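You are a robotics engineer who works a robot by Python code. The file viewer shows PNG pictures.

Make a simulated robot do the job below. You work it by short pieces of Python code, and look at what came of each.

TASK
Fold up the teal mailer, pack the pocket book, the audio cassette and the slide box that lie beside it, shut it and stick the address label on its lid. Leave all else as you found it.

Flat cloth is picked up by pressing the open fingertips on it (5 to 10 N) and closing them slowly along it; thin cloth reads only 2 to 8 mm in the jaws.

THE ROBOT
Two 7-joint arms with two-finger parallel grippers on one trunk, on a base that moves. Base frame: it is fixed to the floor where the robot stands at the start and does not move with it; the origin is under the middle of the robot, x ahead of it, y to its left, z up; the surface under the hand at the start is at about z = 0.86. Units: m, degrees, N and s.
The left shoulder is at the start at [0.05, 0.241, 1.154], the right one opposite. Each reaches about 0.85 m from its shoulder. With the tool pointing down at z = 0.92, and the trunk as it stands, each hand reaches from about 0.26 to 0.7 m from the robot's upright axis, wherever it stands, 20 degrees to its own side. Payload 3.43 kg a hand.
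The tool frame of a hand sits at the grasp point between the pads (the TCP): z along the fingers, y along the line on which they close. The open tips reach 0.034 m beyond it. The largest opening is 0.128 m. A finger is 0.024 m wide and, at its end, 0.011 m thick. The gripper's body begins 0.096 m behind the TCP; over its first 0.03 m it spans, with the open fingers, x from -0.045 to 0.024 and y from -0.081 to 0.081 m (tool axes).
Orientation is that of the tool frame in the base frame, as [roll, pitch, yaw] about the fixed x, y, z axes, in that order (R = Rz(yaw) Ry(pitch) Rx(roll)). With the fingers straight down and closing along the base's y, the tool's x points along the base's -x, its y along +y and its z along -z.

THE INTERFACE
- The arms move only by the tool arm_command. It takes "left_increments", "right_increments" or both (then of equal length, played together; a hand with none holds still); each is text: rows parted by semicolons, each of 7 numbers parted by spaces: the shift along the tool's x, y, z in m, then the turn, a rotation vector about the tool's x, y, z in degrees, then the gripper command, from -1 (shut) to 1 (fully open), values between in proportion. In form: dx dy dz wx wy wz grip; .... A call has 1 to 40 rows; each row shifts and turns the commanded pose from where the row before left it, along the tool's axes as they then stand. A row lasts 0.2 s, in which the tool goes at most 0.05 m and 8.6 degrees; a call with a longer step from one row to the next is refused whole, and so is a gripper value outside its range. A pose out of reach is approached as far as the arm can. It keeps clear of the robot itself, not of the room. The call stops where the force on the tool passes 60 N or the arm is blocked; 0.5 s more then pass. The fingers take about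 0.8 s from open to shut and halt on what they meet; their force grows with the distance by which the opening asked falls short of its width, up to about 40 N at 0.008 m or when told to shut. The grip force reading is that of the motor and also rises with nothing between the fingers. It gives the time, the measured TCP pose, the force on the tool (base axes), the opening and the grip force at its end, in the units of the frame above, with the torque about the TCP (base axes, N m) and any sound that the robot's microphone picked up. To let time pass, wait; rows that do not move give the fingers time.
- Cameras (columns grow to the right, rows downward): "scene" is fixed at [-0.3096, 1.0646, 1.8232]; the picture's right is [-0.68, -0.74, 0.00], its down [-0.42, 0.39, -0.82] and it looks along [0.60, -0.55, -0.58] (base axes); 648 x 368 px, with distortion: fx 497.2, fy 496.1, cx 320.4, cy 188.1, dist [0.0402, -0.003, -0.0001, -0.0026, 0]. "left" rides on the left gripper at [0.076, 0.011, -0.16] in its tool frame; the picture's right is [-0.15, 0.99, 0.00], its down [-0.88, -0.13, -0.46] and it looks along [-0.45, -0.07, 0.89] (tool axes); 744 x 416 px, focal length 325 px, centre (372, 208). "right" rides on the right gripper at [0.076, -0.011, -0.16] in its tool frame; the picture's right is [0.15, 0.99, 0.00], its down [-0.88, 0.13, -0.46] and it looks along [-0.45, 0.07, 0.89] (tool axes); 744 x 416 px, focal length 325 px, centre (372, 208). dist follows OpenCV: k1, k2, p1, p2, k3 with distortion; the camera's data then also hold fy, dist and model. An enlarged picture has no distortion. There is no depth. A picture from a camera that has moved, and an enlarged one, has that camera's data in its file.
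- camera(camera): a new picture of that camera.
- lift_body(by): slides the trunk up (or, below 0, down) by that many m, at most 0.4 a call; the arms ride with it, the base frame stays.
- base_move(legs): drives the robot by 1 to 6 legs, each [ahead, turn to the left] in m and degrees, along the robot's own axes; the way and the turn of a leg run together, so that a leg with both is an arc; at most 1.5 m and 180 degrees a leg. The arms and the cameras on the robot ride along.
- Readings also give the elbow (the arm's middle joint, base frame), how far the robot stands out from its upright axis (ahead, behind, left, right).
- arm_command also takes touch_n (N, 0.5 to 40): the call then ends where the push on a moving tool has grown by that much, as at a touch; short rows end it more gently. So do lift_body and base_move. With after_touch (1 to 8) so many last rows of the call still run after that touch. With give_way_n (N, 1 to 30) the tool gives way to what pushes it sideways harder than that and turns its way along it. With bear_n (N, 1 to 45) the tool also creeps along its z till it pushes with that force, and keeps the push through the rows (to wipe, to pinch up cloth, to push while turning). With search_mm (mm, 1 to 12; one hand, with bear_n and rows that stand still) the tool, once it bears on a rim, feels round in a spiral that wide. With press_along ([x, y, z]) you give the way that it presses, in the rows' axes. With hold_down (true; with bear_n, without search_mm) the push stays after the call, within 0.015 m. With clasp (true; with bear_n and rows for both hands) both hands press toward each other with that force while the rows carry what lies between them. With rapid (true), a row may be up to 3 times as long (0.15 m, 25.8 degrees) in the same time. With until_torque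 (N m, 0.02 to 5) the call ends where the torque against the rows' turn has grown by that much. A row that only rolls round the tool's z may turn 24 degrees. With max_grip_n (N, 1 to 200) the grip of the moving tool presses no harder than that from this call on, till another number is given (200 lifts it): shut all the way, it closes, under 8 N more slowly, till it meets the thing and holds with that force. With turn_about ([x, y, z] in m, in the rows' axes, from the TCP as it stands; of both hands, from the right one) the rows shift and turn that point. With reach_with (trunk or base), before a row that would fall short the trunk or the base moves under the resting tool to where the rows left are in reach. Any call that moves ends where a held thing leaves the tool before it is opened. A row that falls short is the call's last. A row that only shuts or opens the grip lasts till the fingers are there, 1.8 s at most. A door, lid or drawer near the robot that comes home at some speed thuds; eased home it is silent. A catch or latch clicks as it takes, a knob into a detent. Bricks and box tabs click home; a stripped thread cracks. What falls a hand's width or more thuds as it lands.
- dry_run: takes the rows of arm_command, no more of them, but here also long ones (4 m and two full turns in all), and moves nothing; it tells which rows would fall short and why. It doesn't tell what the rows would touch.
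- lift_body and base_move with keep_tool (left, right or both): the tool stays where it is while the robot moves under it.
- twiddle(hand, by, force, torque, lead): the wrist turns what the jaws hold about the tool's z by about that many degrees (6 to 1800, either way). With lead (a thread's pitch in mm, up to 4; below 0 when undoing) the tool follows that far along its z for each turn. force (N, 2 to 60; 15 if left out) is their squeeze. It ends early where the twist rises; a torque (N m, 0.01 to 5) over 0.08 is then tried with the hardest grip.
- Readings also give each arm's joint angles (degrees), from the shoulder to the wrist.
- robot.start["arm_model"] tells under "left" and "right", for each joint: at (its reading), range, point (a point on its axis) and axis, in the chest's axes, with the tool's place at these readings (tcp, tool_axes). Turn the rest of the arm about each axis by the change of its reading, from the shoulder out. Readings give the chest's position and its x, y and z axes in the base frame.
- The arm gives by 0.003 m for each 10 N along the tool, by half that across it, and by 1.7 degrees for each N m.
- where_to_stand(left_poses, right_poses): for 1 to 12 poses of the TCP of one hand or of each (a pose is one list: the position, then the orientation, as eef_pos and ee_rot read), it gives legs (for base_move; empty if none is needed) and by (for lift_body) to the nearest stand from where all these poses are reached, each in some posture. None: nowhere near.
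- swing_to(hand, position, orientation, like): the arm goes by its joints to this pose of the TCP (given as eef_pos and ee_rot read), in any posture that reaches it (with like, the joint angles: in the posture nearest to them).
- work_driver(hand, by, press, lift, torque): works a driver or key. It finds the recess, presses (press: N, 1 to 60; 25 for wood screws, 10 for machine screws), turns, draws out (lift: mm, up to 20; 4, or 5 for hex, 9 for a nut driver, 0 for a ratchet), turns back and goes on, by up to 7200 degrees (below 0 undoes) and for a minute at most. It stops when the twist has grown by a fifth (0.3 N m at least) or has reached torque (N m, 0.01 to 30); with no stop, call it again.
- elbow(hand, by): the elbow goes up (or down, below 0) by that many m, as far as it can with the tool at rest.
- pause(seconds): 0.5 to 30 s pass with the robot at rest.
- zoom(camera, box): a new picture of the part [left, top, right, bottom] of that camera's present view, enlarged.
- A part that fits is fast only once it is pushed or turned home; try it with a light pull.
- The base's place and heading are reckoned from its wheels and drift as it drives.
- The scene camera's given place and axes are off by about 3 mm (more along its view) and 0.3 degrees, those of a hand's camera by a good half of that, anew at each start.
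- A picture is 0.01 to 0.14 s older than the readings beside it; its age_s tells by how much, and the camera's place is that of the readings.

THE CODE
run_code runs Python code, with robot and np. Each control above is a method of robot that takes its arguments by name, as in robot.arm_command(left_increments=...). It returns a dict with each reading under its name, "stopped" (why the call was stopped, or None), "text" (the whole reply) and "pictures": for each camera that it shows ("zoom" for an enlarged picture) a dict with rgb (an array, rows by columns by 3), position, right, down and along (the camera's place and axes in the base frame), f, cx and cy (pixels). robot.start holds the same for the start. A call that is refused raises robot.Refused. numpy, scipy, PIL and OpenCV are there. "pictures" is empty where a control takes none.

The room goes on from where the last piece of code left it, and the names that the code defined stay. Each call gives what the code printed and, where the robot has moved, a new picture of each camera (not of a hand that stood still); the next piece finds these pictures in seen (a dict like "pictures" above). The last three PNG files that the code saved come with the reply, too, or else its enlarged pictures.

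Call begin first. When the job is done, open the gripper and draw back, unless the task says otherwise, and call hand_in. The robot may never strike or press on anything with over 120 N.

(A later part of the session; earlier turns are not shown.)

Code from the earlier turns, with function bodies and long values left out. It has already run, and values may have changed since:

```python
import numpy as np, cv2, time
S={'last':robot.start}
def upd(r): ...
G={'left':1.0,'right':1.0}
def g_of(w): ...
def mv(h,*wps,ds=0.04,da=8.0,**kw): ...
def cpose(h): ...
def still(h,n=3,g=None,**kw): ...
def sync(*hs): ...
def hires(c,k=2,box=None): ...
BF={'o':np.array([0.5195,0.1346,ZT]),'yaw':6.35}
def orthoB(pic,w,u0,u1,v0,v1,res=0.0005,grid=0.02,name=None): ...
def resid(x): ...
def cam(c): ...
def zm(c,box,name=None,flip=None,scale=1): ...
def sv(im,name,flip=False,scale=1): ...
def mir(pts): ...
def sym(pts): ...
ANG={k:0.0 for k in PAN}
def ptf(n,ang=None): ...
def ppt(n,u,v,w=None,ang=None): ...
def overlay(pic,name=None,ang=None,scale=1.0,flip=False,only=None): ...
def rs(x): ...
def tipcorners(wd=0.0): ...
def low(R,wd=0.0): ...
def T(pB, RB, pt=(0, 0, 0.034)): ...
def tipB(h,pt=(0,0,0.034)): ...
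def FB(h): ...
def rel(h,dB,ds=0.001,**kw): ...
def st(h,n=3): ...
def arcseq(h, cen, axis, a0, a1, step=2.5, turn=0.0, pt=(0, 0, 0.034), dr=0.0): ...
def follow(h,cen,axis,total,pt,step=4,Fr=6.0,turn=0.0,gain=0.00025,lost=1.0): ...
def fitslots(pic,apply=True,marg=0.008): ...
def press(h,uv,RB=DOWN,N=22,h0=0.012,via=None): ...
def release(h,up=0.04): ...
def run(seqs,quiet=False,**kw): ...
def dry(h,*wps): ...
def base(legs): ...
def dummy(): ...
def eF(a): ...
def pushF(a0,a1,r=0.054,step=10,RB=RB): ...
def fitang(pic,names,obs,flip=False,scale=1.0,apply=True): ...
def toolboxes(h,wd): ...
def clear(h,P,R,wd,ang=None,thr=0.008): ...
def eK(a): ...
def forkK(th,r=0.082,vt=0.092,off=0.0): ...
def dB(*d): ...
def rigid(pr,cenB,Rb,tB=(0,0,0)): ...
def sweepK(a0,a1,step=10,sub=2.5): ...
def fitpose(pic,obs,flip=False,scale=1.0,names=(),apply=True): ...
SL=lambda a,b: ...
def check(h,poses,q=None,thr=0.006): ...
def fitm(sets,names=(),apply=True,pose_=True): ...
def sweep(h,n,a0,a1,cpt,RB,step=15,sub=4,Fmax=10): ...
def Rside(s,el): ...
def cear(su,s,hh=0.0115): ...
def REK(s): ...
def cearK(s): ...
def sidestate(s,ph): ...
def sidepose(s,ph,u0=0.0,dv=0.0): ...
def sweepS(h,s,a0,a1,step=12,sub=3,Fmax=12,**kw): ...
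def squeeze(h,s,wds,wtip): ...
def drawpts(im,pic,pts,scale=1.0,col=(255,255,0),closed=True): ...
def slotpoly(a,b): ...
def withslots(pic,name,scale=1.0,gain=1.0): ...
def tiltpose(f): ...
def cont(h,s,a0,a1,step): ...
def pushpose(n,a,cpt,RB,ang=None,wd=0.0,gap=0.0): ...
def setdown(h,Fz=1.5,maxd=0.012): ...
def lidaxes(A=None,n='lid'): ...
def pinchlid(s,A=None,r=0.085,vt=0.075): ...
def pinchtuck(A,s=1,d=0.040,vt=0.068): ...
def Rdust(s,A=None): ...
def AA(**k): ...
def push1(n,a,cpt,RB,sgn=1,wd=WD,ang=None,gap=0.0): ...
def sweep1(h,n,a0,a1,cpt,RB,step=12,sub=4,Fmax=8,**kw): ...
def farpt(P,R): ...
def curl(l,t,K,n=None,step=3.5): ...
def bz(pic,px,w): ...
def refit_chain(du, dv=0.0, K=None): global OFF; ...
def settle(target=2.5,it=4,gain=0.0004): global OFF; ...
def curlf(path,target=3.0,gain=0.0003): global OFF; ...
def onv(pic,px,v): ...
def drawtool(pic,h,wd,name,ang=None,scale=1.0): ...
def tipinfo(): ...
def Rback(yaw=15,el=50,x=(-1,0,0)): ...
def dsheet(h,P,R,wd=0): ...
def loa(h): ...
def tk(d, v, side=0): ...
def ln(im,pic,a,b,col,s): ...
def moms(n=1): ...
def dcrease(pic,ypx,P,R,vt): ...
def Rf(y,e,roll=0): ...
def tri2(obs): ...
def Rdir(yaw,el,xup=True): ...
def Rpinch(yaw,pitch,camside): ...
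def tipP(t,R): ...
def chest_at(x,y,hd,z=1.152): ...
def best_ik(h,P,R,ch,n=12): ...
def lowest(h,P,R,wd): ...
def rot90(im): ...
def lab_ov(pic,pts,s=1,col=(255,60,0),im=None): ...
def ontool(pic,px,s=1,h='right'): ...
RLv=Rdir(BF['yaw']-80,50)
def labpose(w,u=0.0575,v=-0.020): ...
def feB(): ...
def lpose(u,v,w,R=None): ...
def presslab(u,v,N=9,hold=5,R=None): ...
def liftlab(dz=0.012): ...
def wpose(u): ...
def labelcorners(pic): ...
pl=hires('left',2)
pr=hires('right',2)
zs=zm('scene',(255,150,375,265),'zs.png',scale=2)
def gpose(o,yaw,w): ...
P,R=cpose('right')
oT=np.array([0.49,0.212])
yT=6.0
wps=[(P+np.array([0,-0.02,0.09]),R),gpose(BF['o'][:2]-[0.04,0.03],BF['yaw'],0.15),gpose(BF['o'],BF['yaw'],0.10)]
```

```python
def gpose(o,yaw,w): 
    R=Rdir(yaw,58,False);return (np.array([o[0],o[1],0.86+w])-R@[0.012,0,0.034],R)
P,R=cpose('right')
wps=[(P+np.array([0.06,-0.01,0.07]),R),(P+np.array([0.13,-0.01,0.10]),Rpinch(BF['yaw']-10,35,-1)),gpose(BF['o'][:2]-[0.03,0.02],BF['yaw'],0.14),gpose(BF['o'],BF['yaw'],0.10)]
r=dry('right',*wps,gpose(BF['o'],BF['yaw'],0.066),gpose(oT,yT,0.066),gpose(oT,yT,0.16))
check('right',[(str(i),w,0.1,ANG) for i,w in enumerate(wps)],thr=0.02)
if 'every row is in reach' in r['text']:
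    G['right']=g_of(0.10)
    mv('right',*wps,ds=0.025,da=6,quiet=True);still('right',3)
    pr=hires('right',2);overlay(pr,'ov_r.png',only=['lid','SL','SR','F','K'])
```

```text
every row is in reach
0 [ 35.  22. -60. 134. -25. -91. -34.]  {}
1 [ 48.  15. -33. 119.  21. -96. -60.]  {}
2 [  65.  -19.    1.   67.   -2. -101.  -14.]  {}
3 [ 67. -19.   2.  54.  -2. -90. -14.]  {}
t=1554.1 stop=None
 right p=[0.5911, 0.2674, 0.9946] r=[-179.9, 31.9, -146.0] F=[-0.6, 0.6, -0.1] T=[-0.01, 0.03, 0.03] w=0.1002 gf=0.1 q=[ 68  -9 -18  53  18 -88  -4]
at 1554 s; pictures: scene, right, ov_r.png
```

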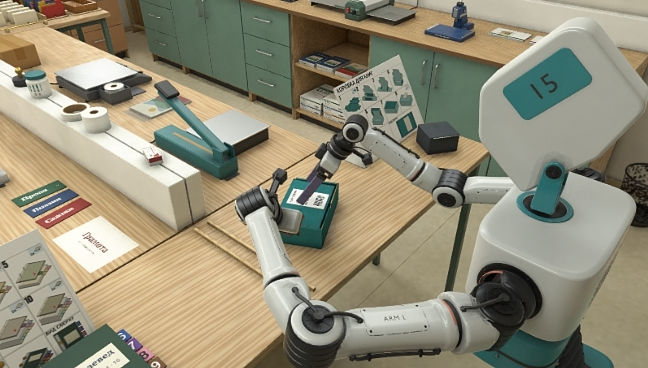

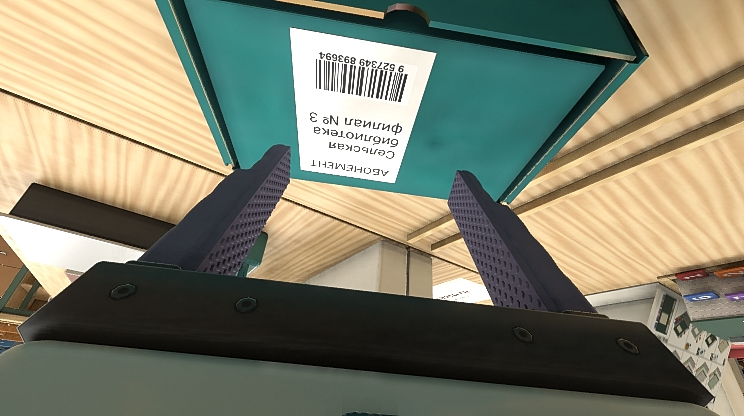

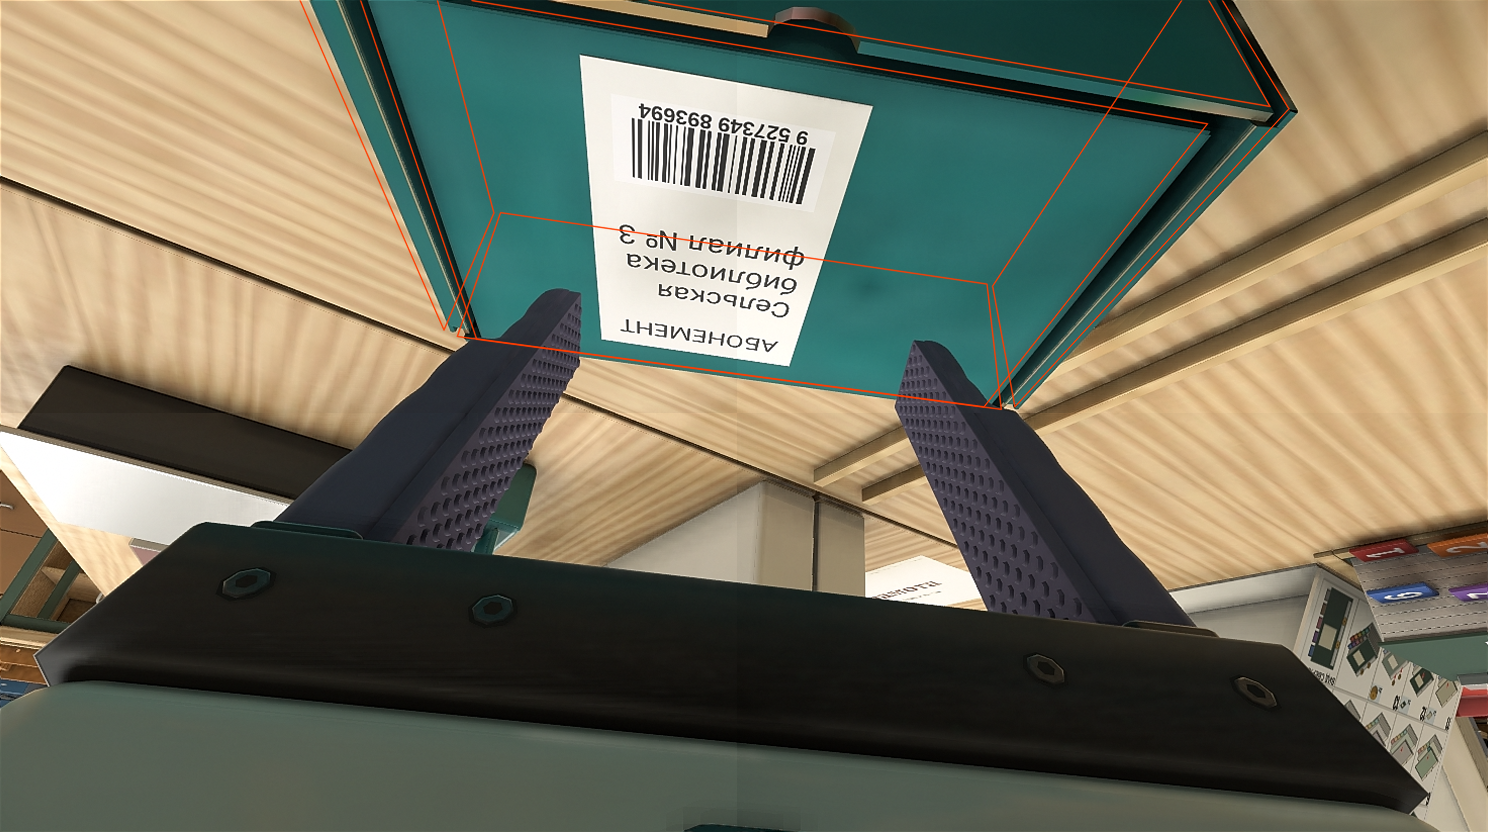

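```python
o0=BF['o'][:2].copy();y0=float(BF['yaw'])
G['right']=1
mv('right',gpose(o0,y0,0.078),ds=0.008,quiet=True);run({'right':[gpose(o0,y0,0.074)+(1,)]*4},quiet=True)
w=0.072
for i in range(10):
    r=run({'right':[gpose(o0,y0,w)+(1,)]*4},quiet=True);f=S['last']['right_force'][2]
    if f>10.5 or r['stopped']: break
    w-=np.clip((12-f)*0.0003,0.0005,0.002)
print(w);loa('right')
N=8
for k in range(N):
    seq=[gpose(o0+(oT-o0)*s,y0+(yT-y0)*min(1,s*1.15),w)+(1,) for s in np.linspace(k/N,(k+1)/N,5)[1:]]
    r=run({'right':seq+[seq[-1]]*2},quiet=True);F=np.array(S['last']['right_force']);print(k,F.round(1),S['last']['right_torque'],round(w,4))
    if r['stopped'] or np.linalg.norm(F)>22: break
    w-=np.clip((12-F[2])*0.0002,-0.001,0.001)
    if k==3: sv(cam('right')['rgb'],'mid.png')
pr=hires('right',2);sv(pr['rgb'],'r.png')
```

```text
0.060999999999999985
right F [-1.4 -0.1 12.7] T [ 0.08 -0.06  0.01] line through [-0.002  0.005  0.105] TCP [-0.007 -0.001  0.105]
0 [ 4.2  0.8 11.5] [0.4, -0.08, -0.1] 0.061
1 [ 4.2  1.9 10.9] [0.26, -0.15, -0.01] 0.0609
2 [ 5.4  2.2 11.7] [0.2, -0.2, -0.02] 0.0607
3 [ 5.9  3.7 12.3] [0.25, -0.25, -0.05] 0.0606
4 [ 3.   2.6 10.7] [0.25, -0.18, -0.05] 0.0607
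5 [ 4.2  0.4 13.3] [0.19, -0.2, 0.03] 0.0604
6 [ 4.1  2.  11.3] [0.23, -0.22, 0.02] 0.0607
7 [ 5.5  2.9 13.2] [0.28, -0.27, -0.06] 0.0605
at 1574 s; pictures: scene, right, mid.png, r.png
```

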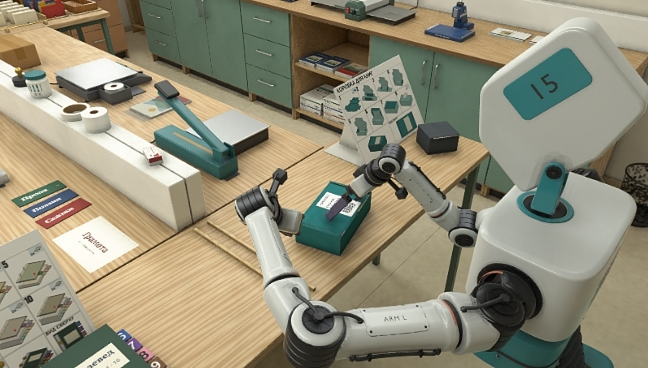

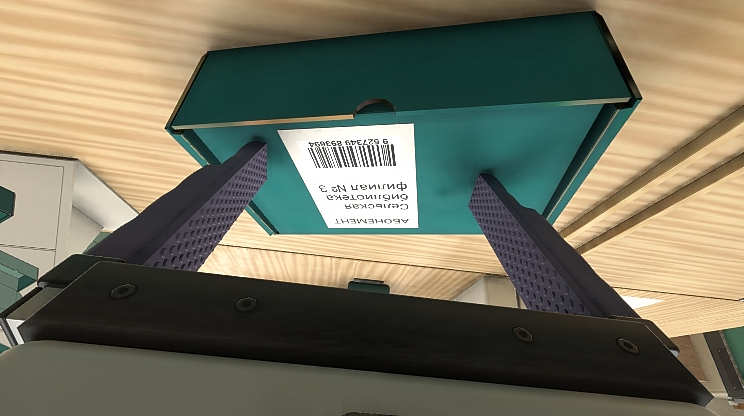

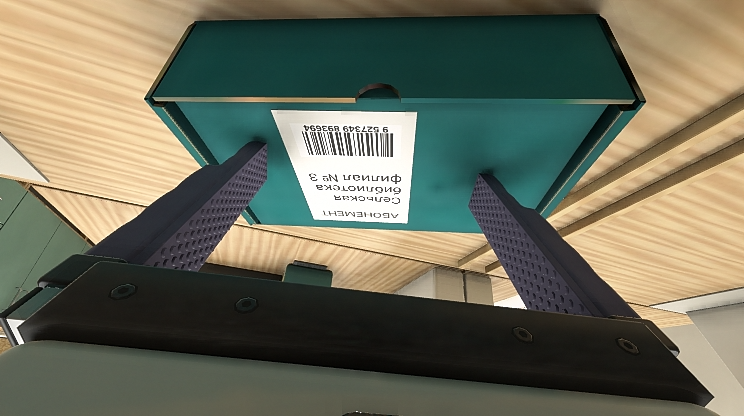

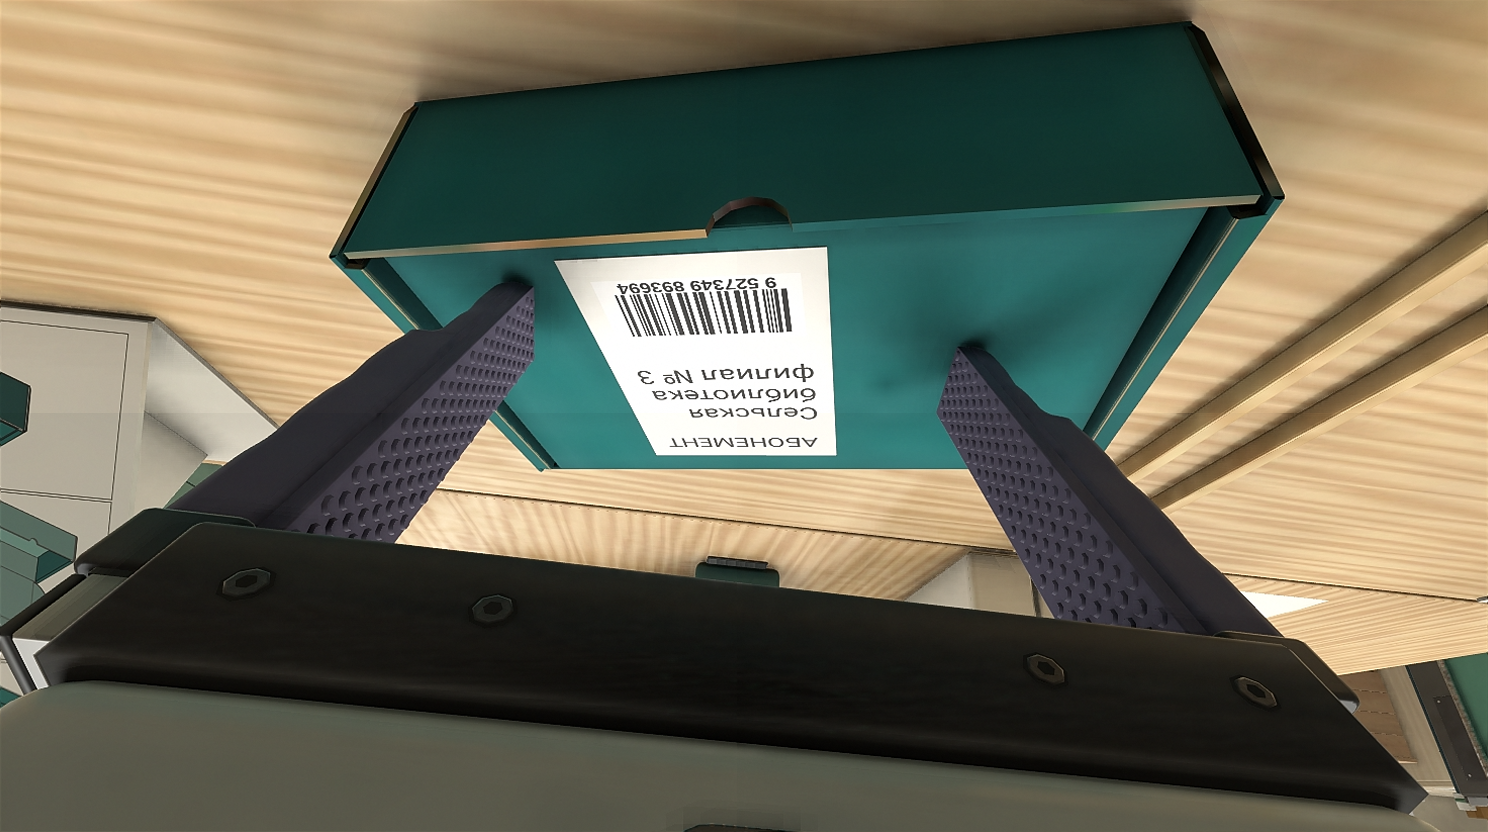

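```python
P,R=cpose('right')
mv('right',(P+[0,0,0.02],R),ds=0.004,quiet=True)
wv=(np.array([0.55,0.225,1.04]),Rdir(15,72,False))
r=dry('right',wv)
if 'every row is in reach' not in r['text']: wv=(np.array([0.54,0.22,1.03]),Rdir(15,62,False));dry('right',wv)
mv('right',wv,ds=0.02,quiet=True);still('right',3)
pr=hires('right',2);sv(pr['rgb'],'r.png')
zs=zm('scene',(275,165,395,275),'zs.png',scale=2)
```

```text
every row is in reach
t=1577.4 stop=None
 right p=[0.551, 0.2234, 1.04] r=[-179.8, 18.0, -165.3] F=[-0.4, -0.7, -0.2] T=[0.01, 0.0, -0.02] w=0.1278 gf=0.1 q=[  77  -12  -14   50    9 -108   13]
at 1577 s; pictures: scene, right, r.png, zs.png
```

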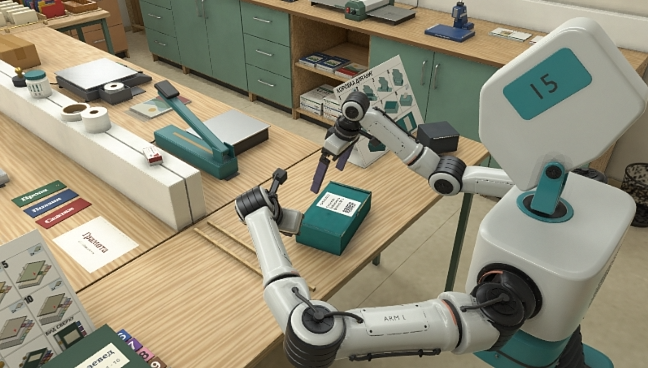

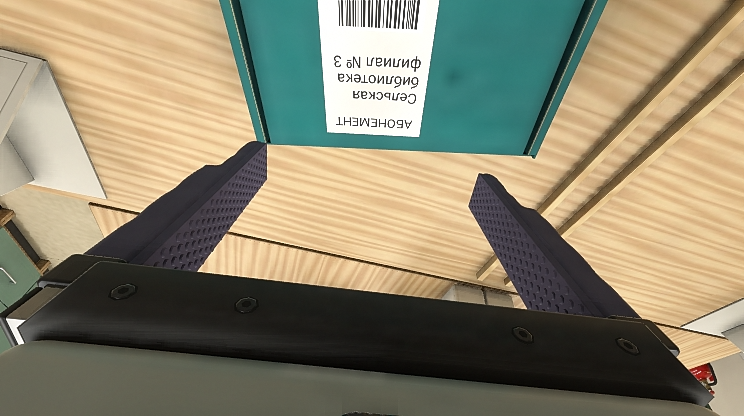

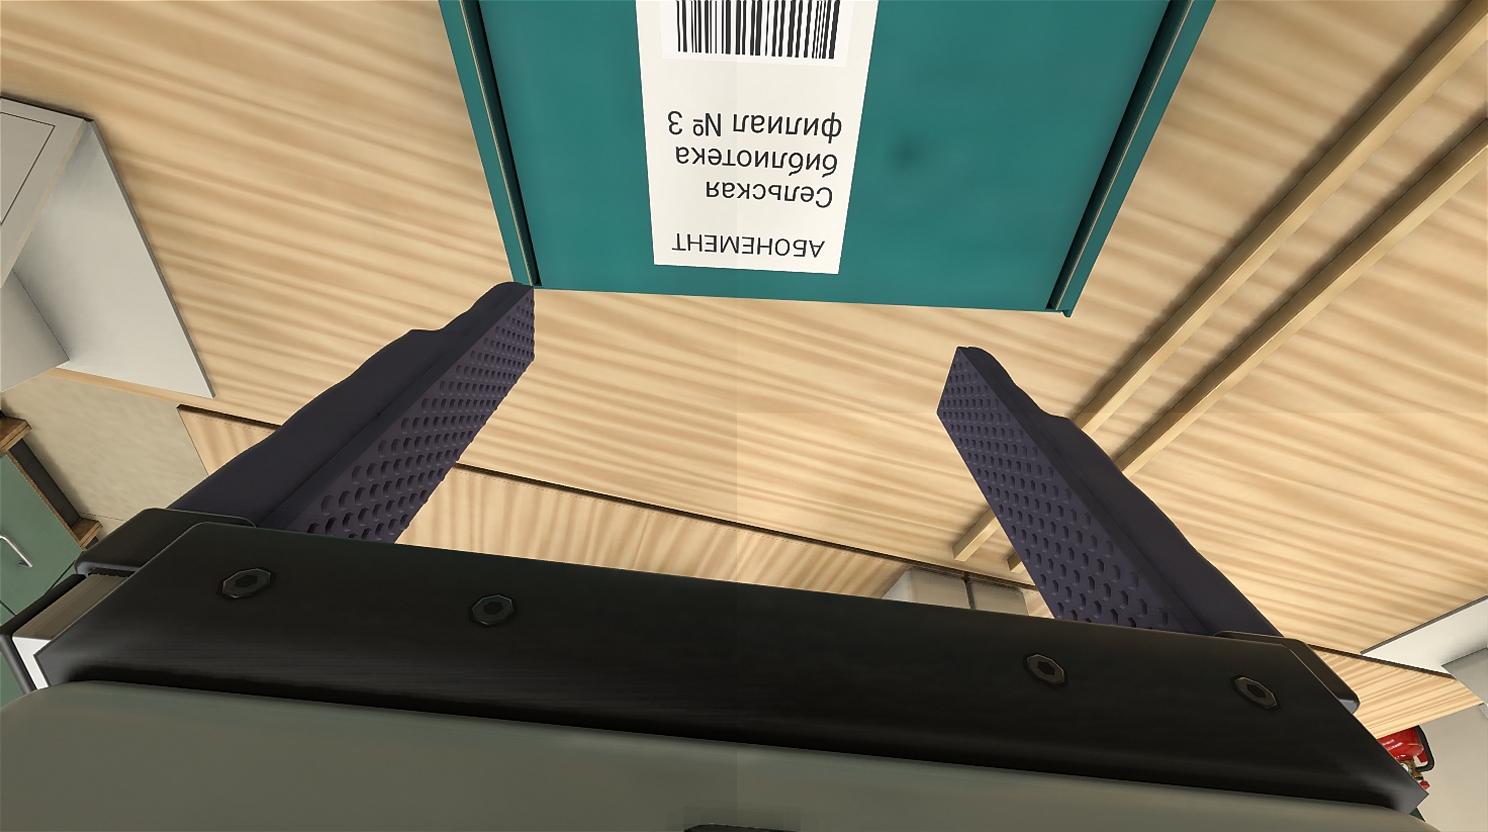

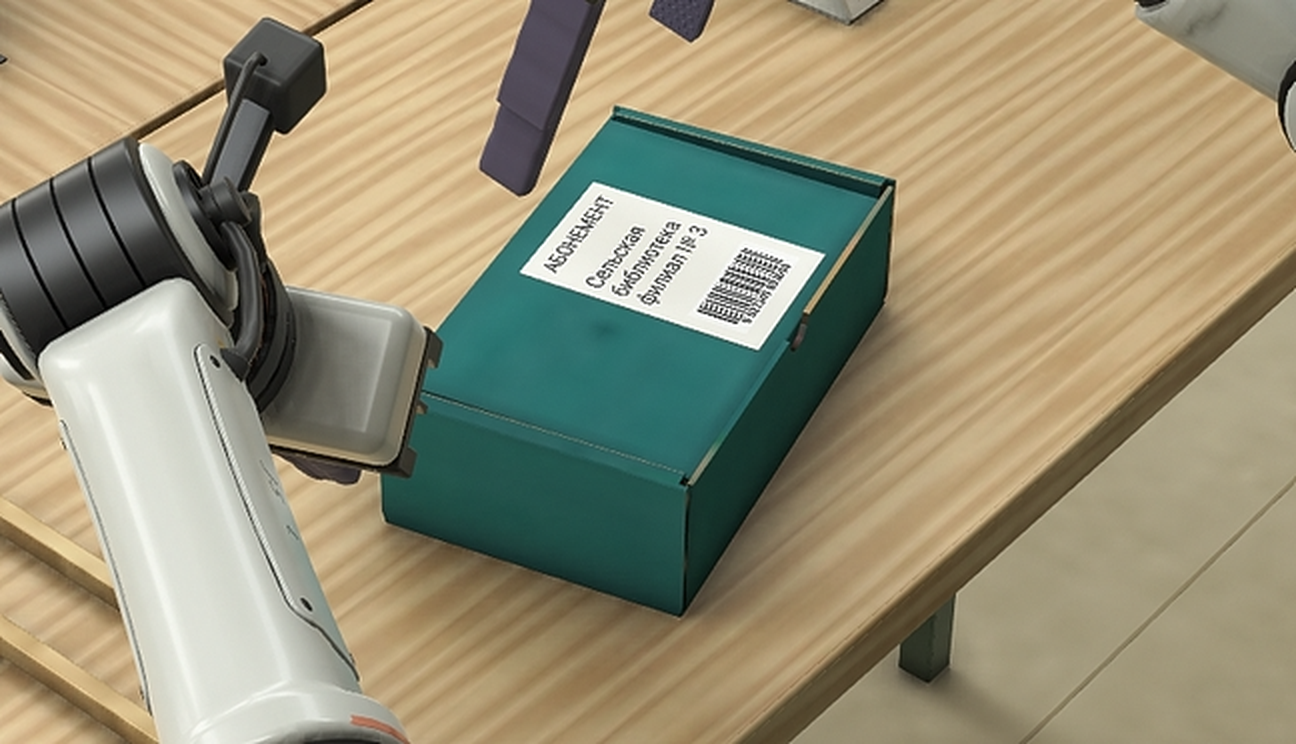

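```python
wv=(np.array([0.50,0.205,1.07]),Rdir(15,66,False))
mv('right',wv,ds=0.02,quiet=True);still('right',3)
pr=hires('right',2)
BF['o']=np.array([0.52,0.22,0.86]);BF['yaw']=20.0;ANG.update(K=90,F=90,lid=92)
fitm([(zs,False,2,[('SL',(0.0703,0.119,0),(385,521)),('SL',(-0.0703,0.119,0),(682,616)),('SR',(-0.0703,-0.188,0),(895,182)),('SR',(0.0703,-0.188,0),(615,107))])]);print(BF)
o=orthoB(pr,0.070,-0.10,0.10,-0.15,0.15,0.0003,name='top.png')
w1=(np.array([0.44,0.02,1.12]),Rdir(5,55,False));w2=(np.array([0.33,-0.12,1.14]),Rdir(-5,50,False))
wl=(np.array([0.27,0.55,1.14]),Rdir(-35,50),1)
r1=dry('right',w1,w2);r2=dry('left',wl)
if 'every row is in reach' in r1['text']: mv('right',w1,w2,ds=0.03,quiet=True)
if 'every row is in reach' in r2['text']: mv('left',wl,ds=0.03,quiet=True)
still('left',5,1)
r=upd(robot.pause(seconds=30))
a=robot.start['pictures']['scene']['rgb'];b=cam('scene')['rgb']
sv(cv2.resize(np.concatenate([a,b],0),None,fx=2,fy=2,interpolation=cv2.INTER_CUBIC),'cmp.png')
zs2=zm('scene',(285,170,385,265),'zs.png',scale=2)
```

```text
t=1579.3 stop=None
 right p=[0.5007, 0.2046, 1.0688] r=[-179.8, 24.0, -165.1] F=[0.1, 0.4, 0.0] T=[-0.01, 0.0, -0.01] w=0.1278 gf=0.1 q=[  74    2  -33   77   33 -116   30] 
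[0.0072 0.009  1.5358] {} res mm [-1.1  0.9  0.2  1.2  0.5 -1.7  0.4 -1.1]
{'o': array([0.5237, 0.2309, 0.86  ]), 'yaw': np.float64(21.535833597794944)}
every row is in reach
every row is in reach
t=1585.1 stop=None
 left p=[0.2702, 0.5477, 1.1424] r=[179.9, -40.0, -35.3] F=[-0.3, -0.1, -0.1] T=[-0.02, -0.02, 0.0] w=0.1279 gf=0.2 q=[121  85 -86 121 -68  78   0]
at 1615 s; pictures: scene, right, left, top.png, cmp.png, zs.png
```

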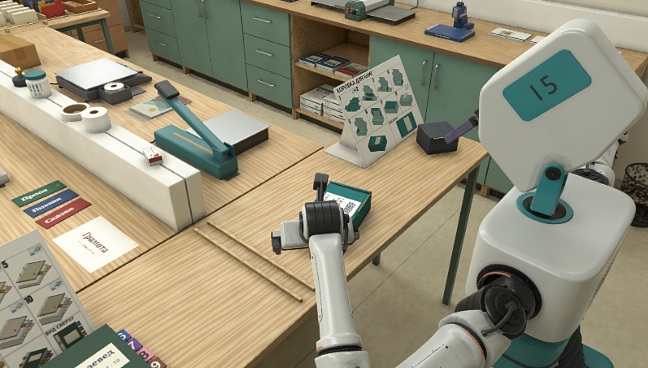

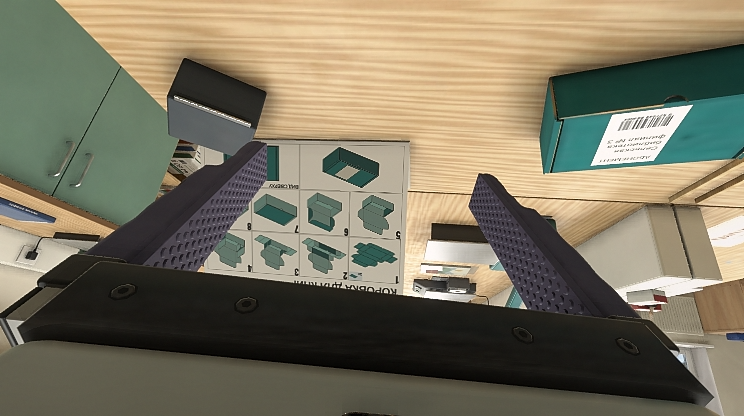

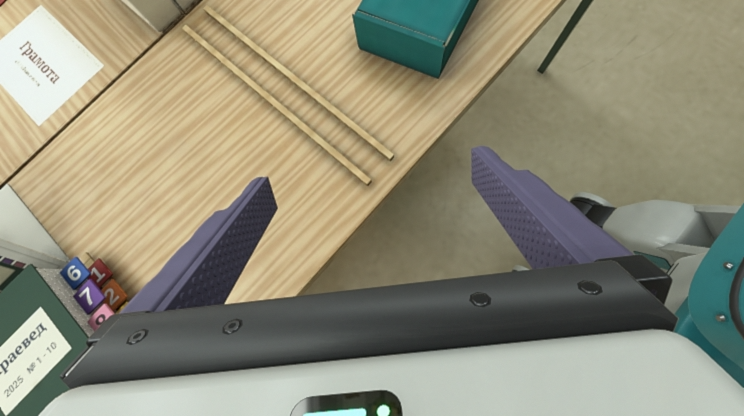

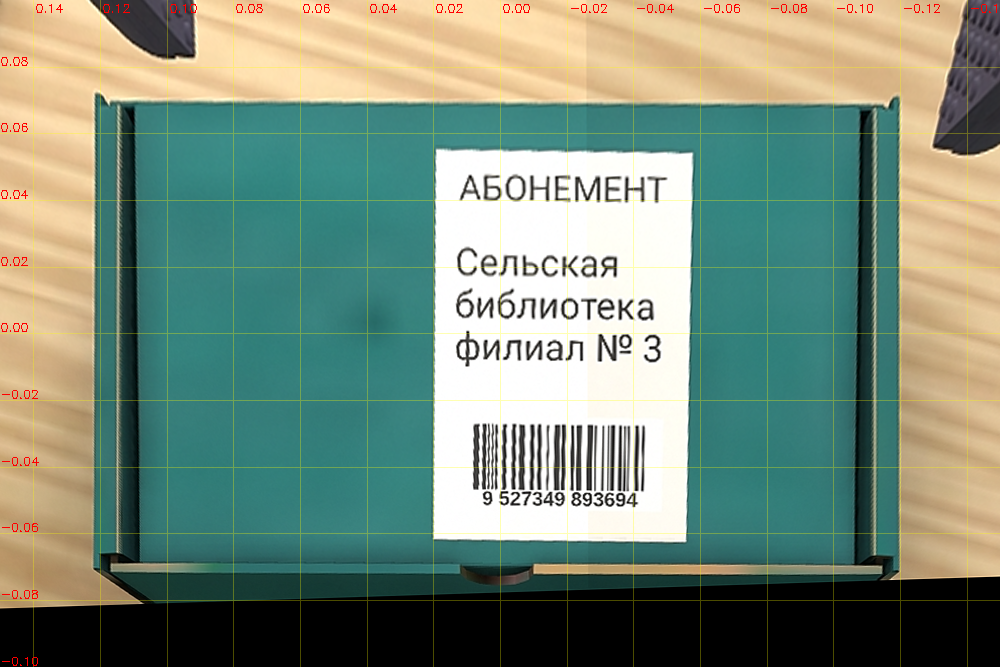

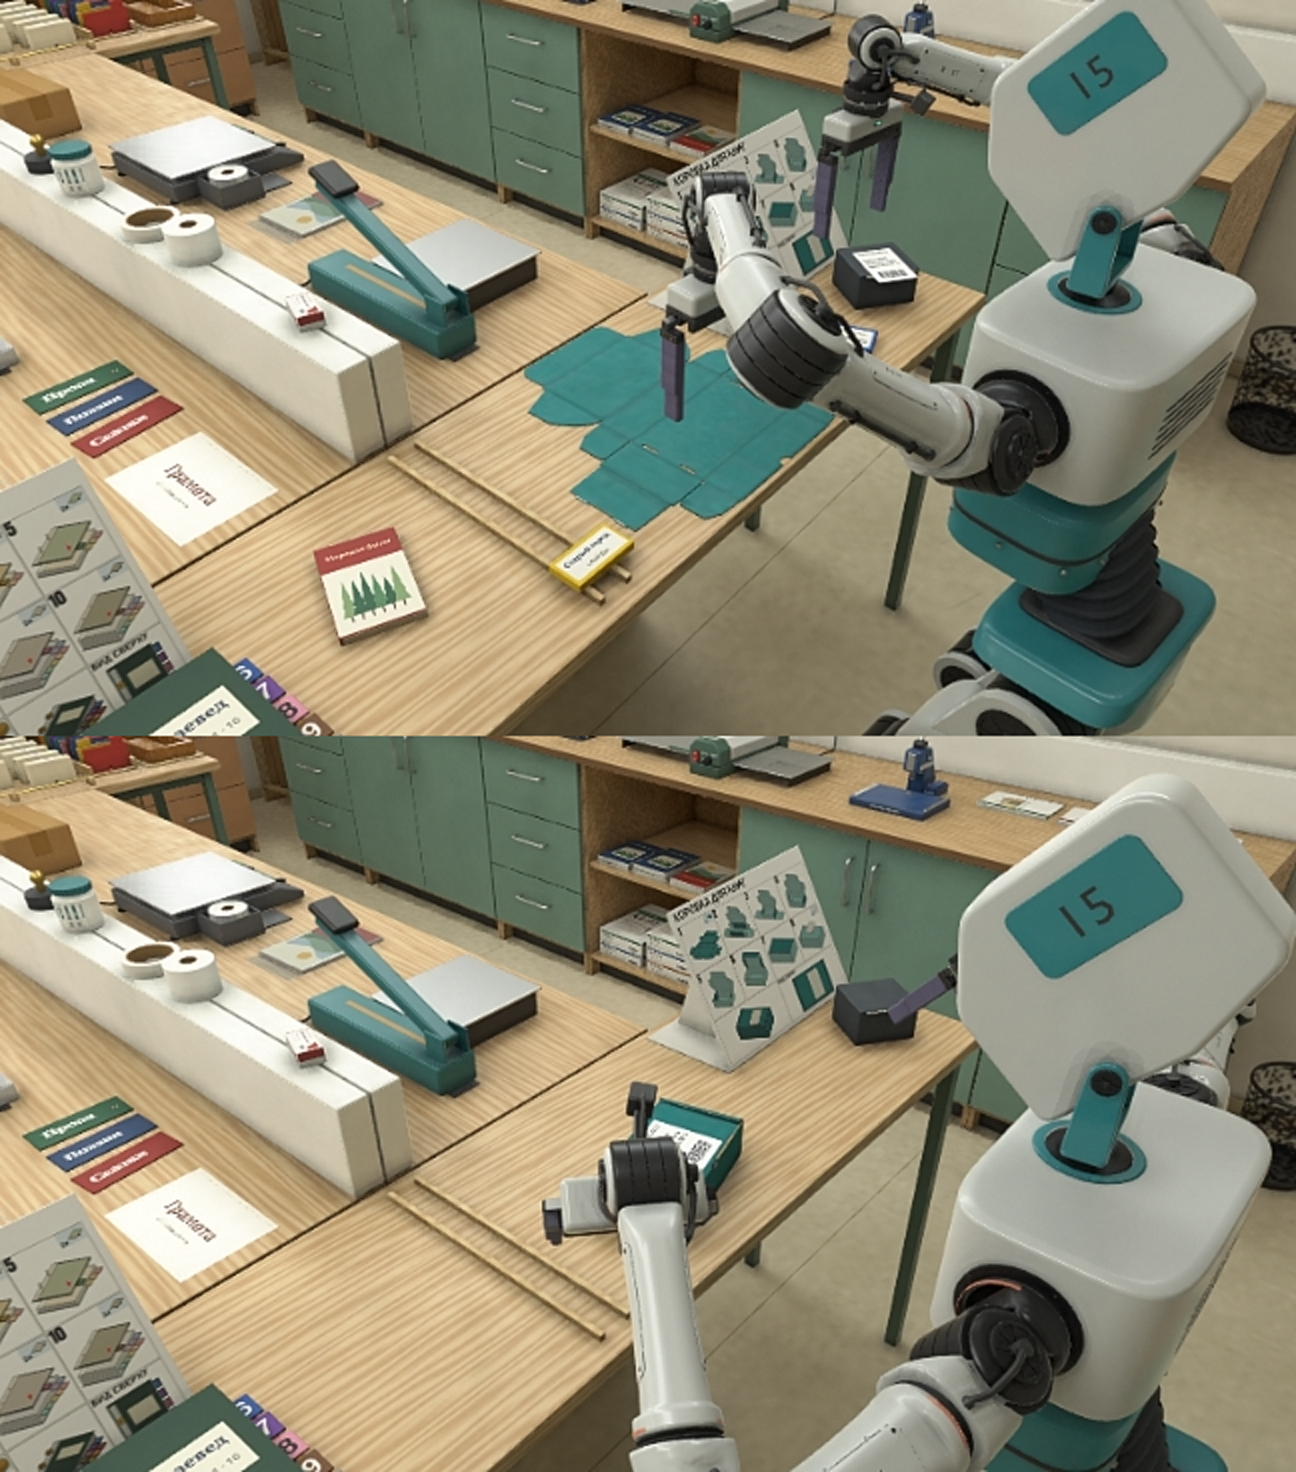

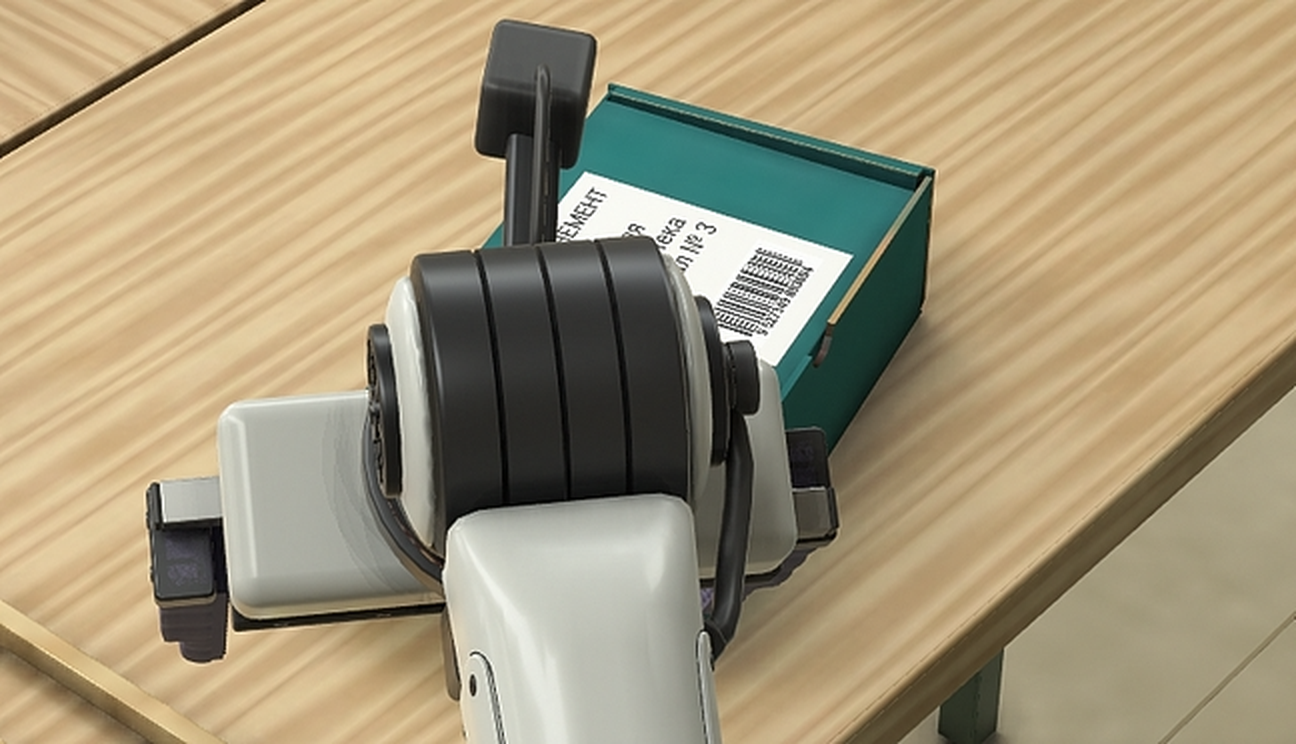

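Request:
hand_in()

```text
Handed in.
```

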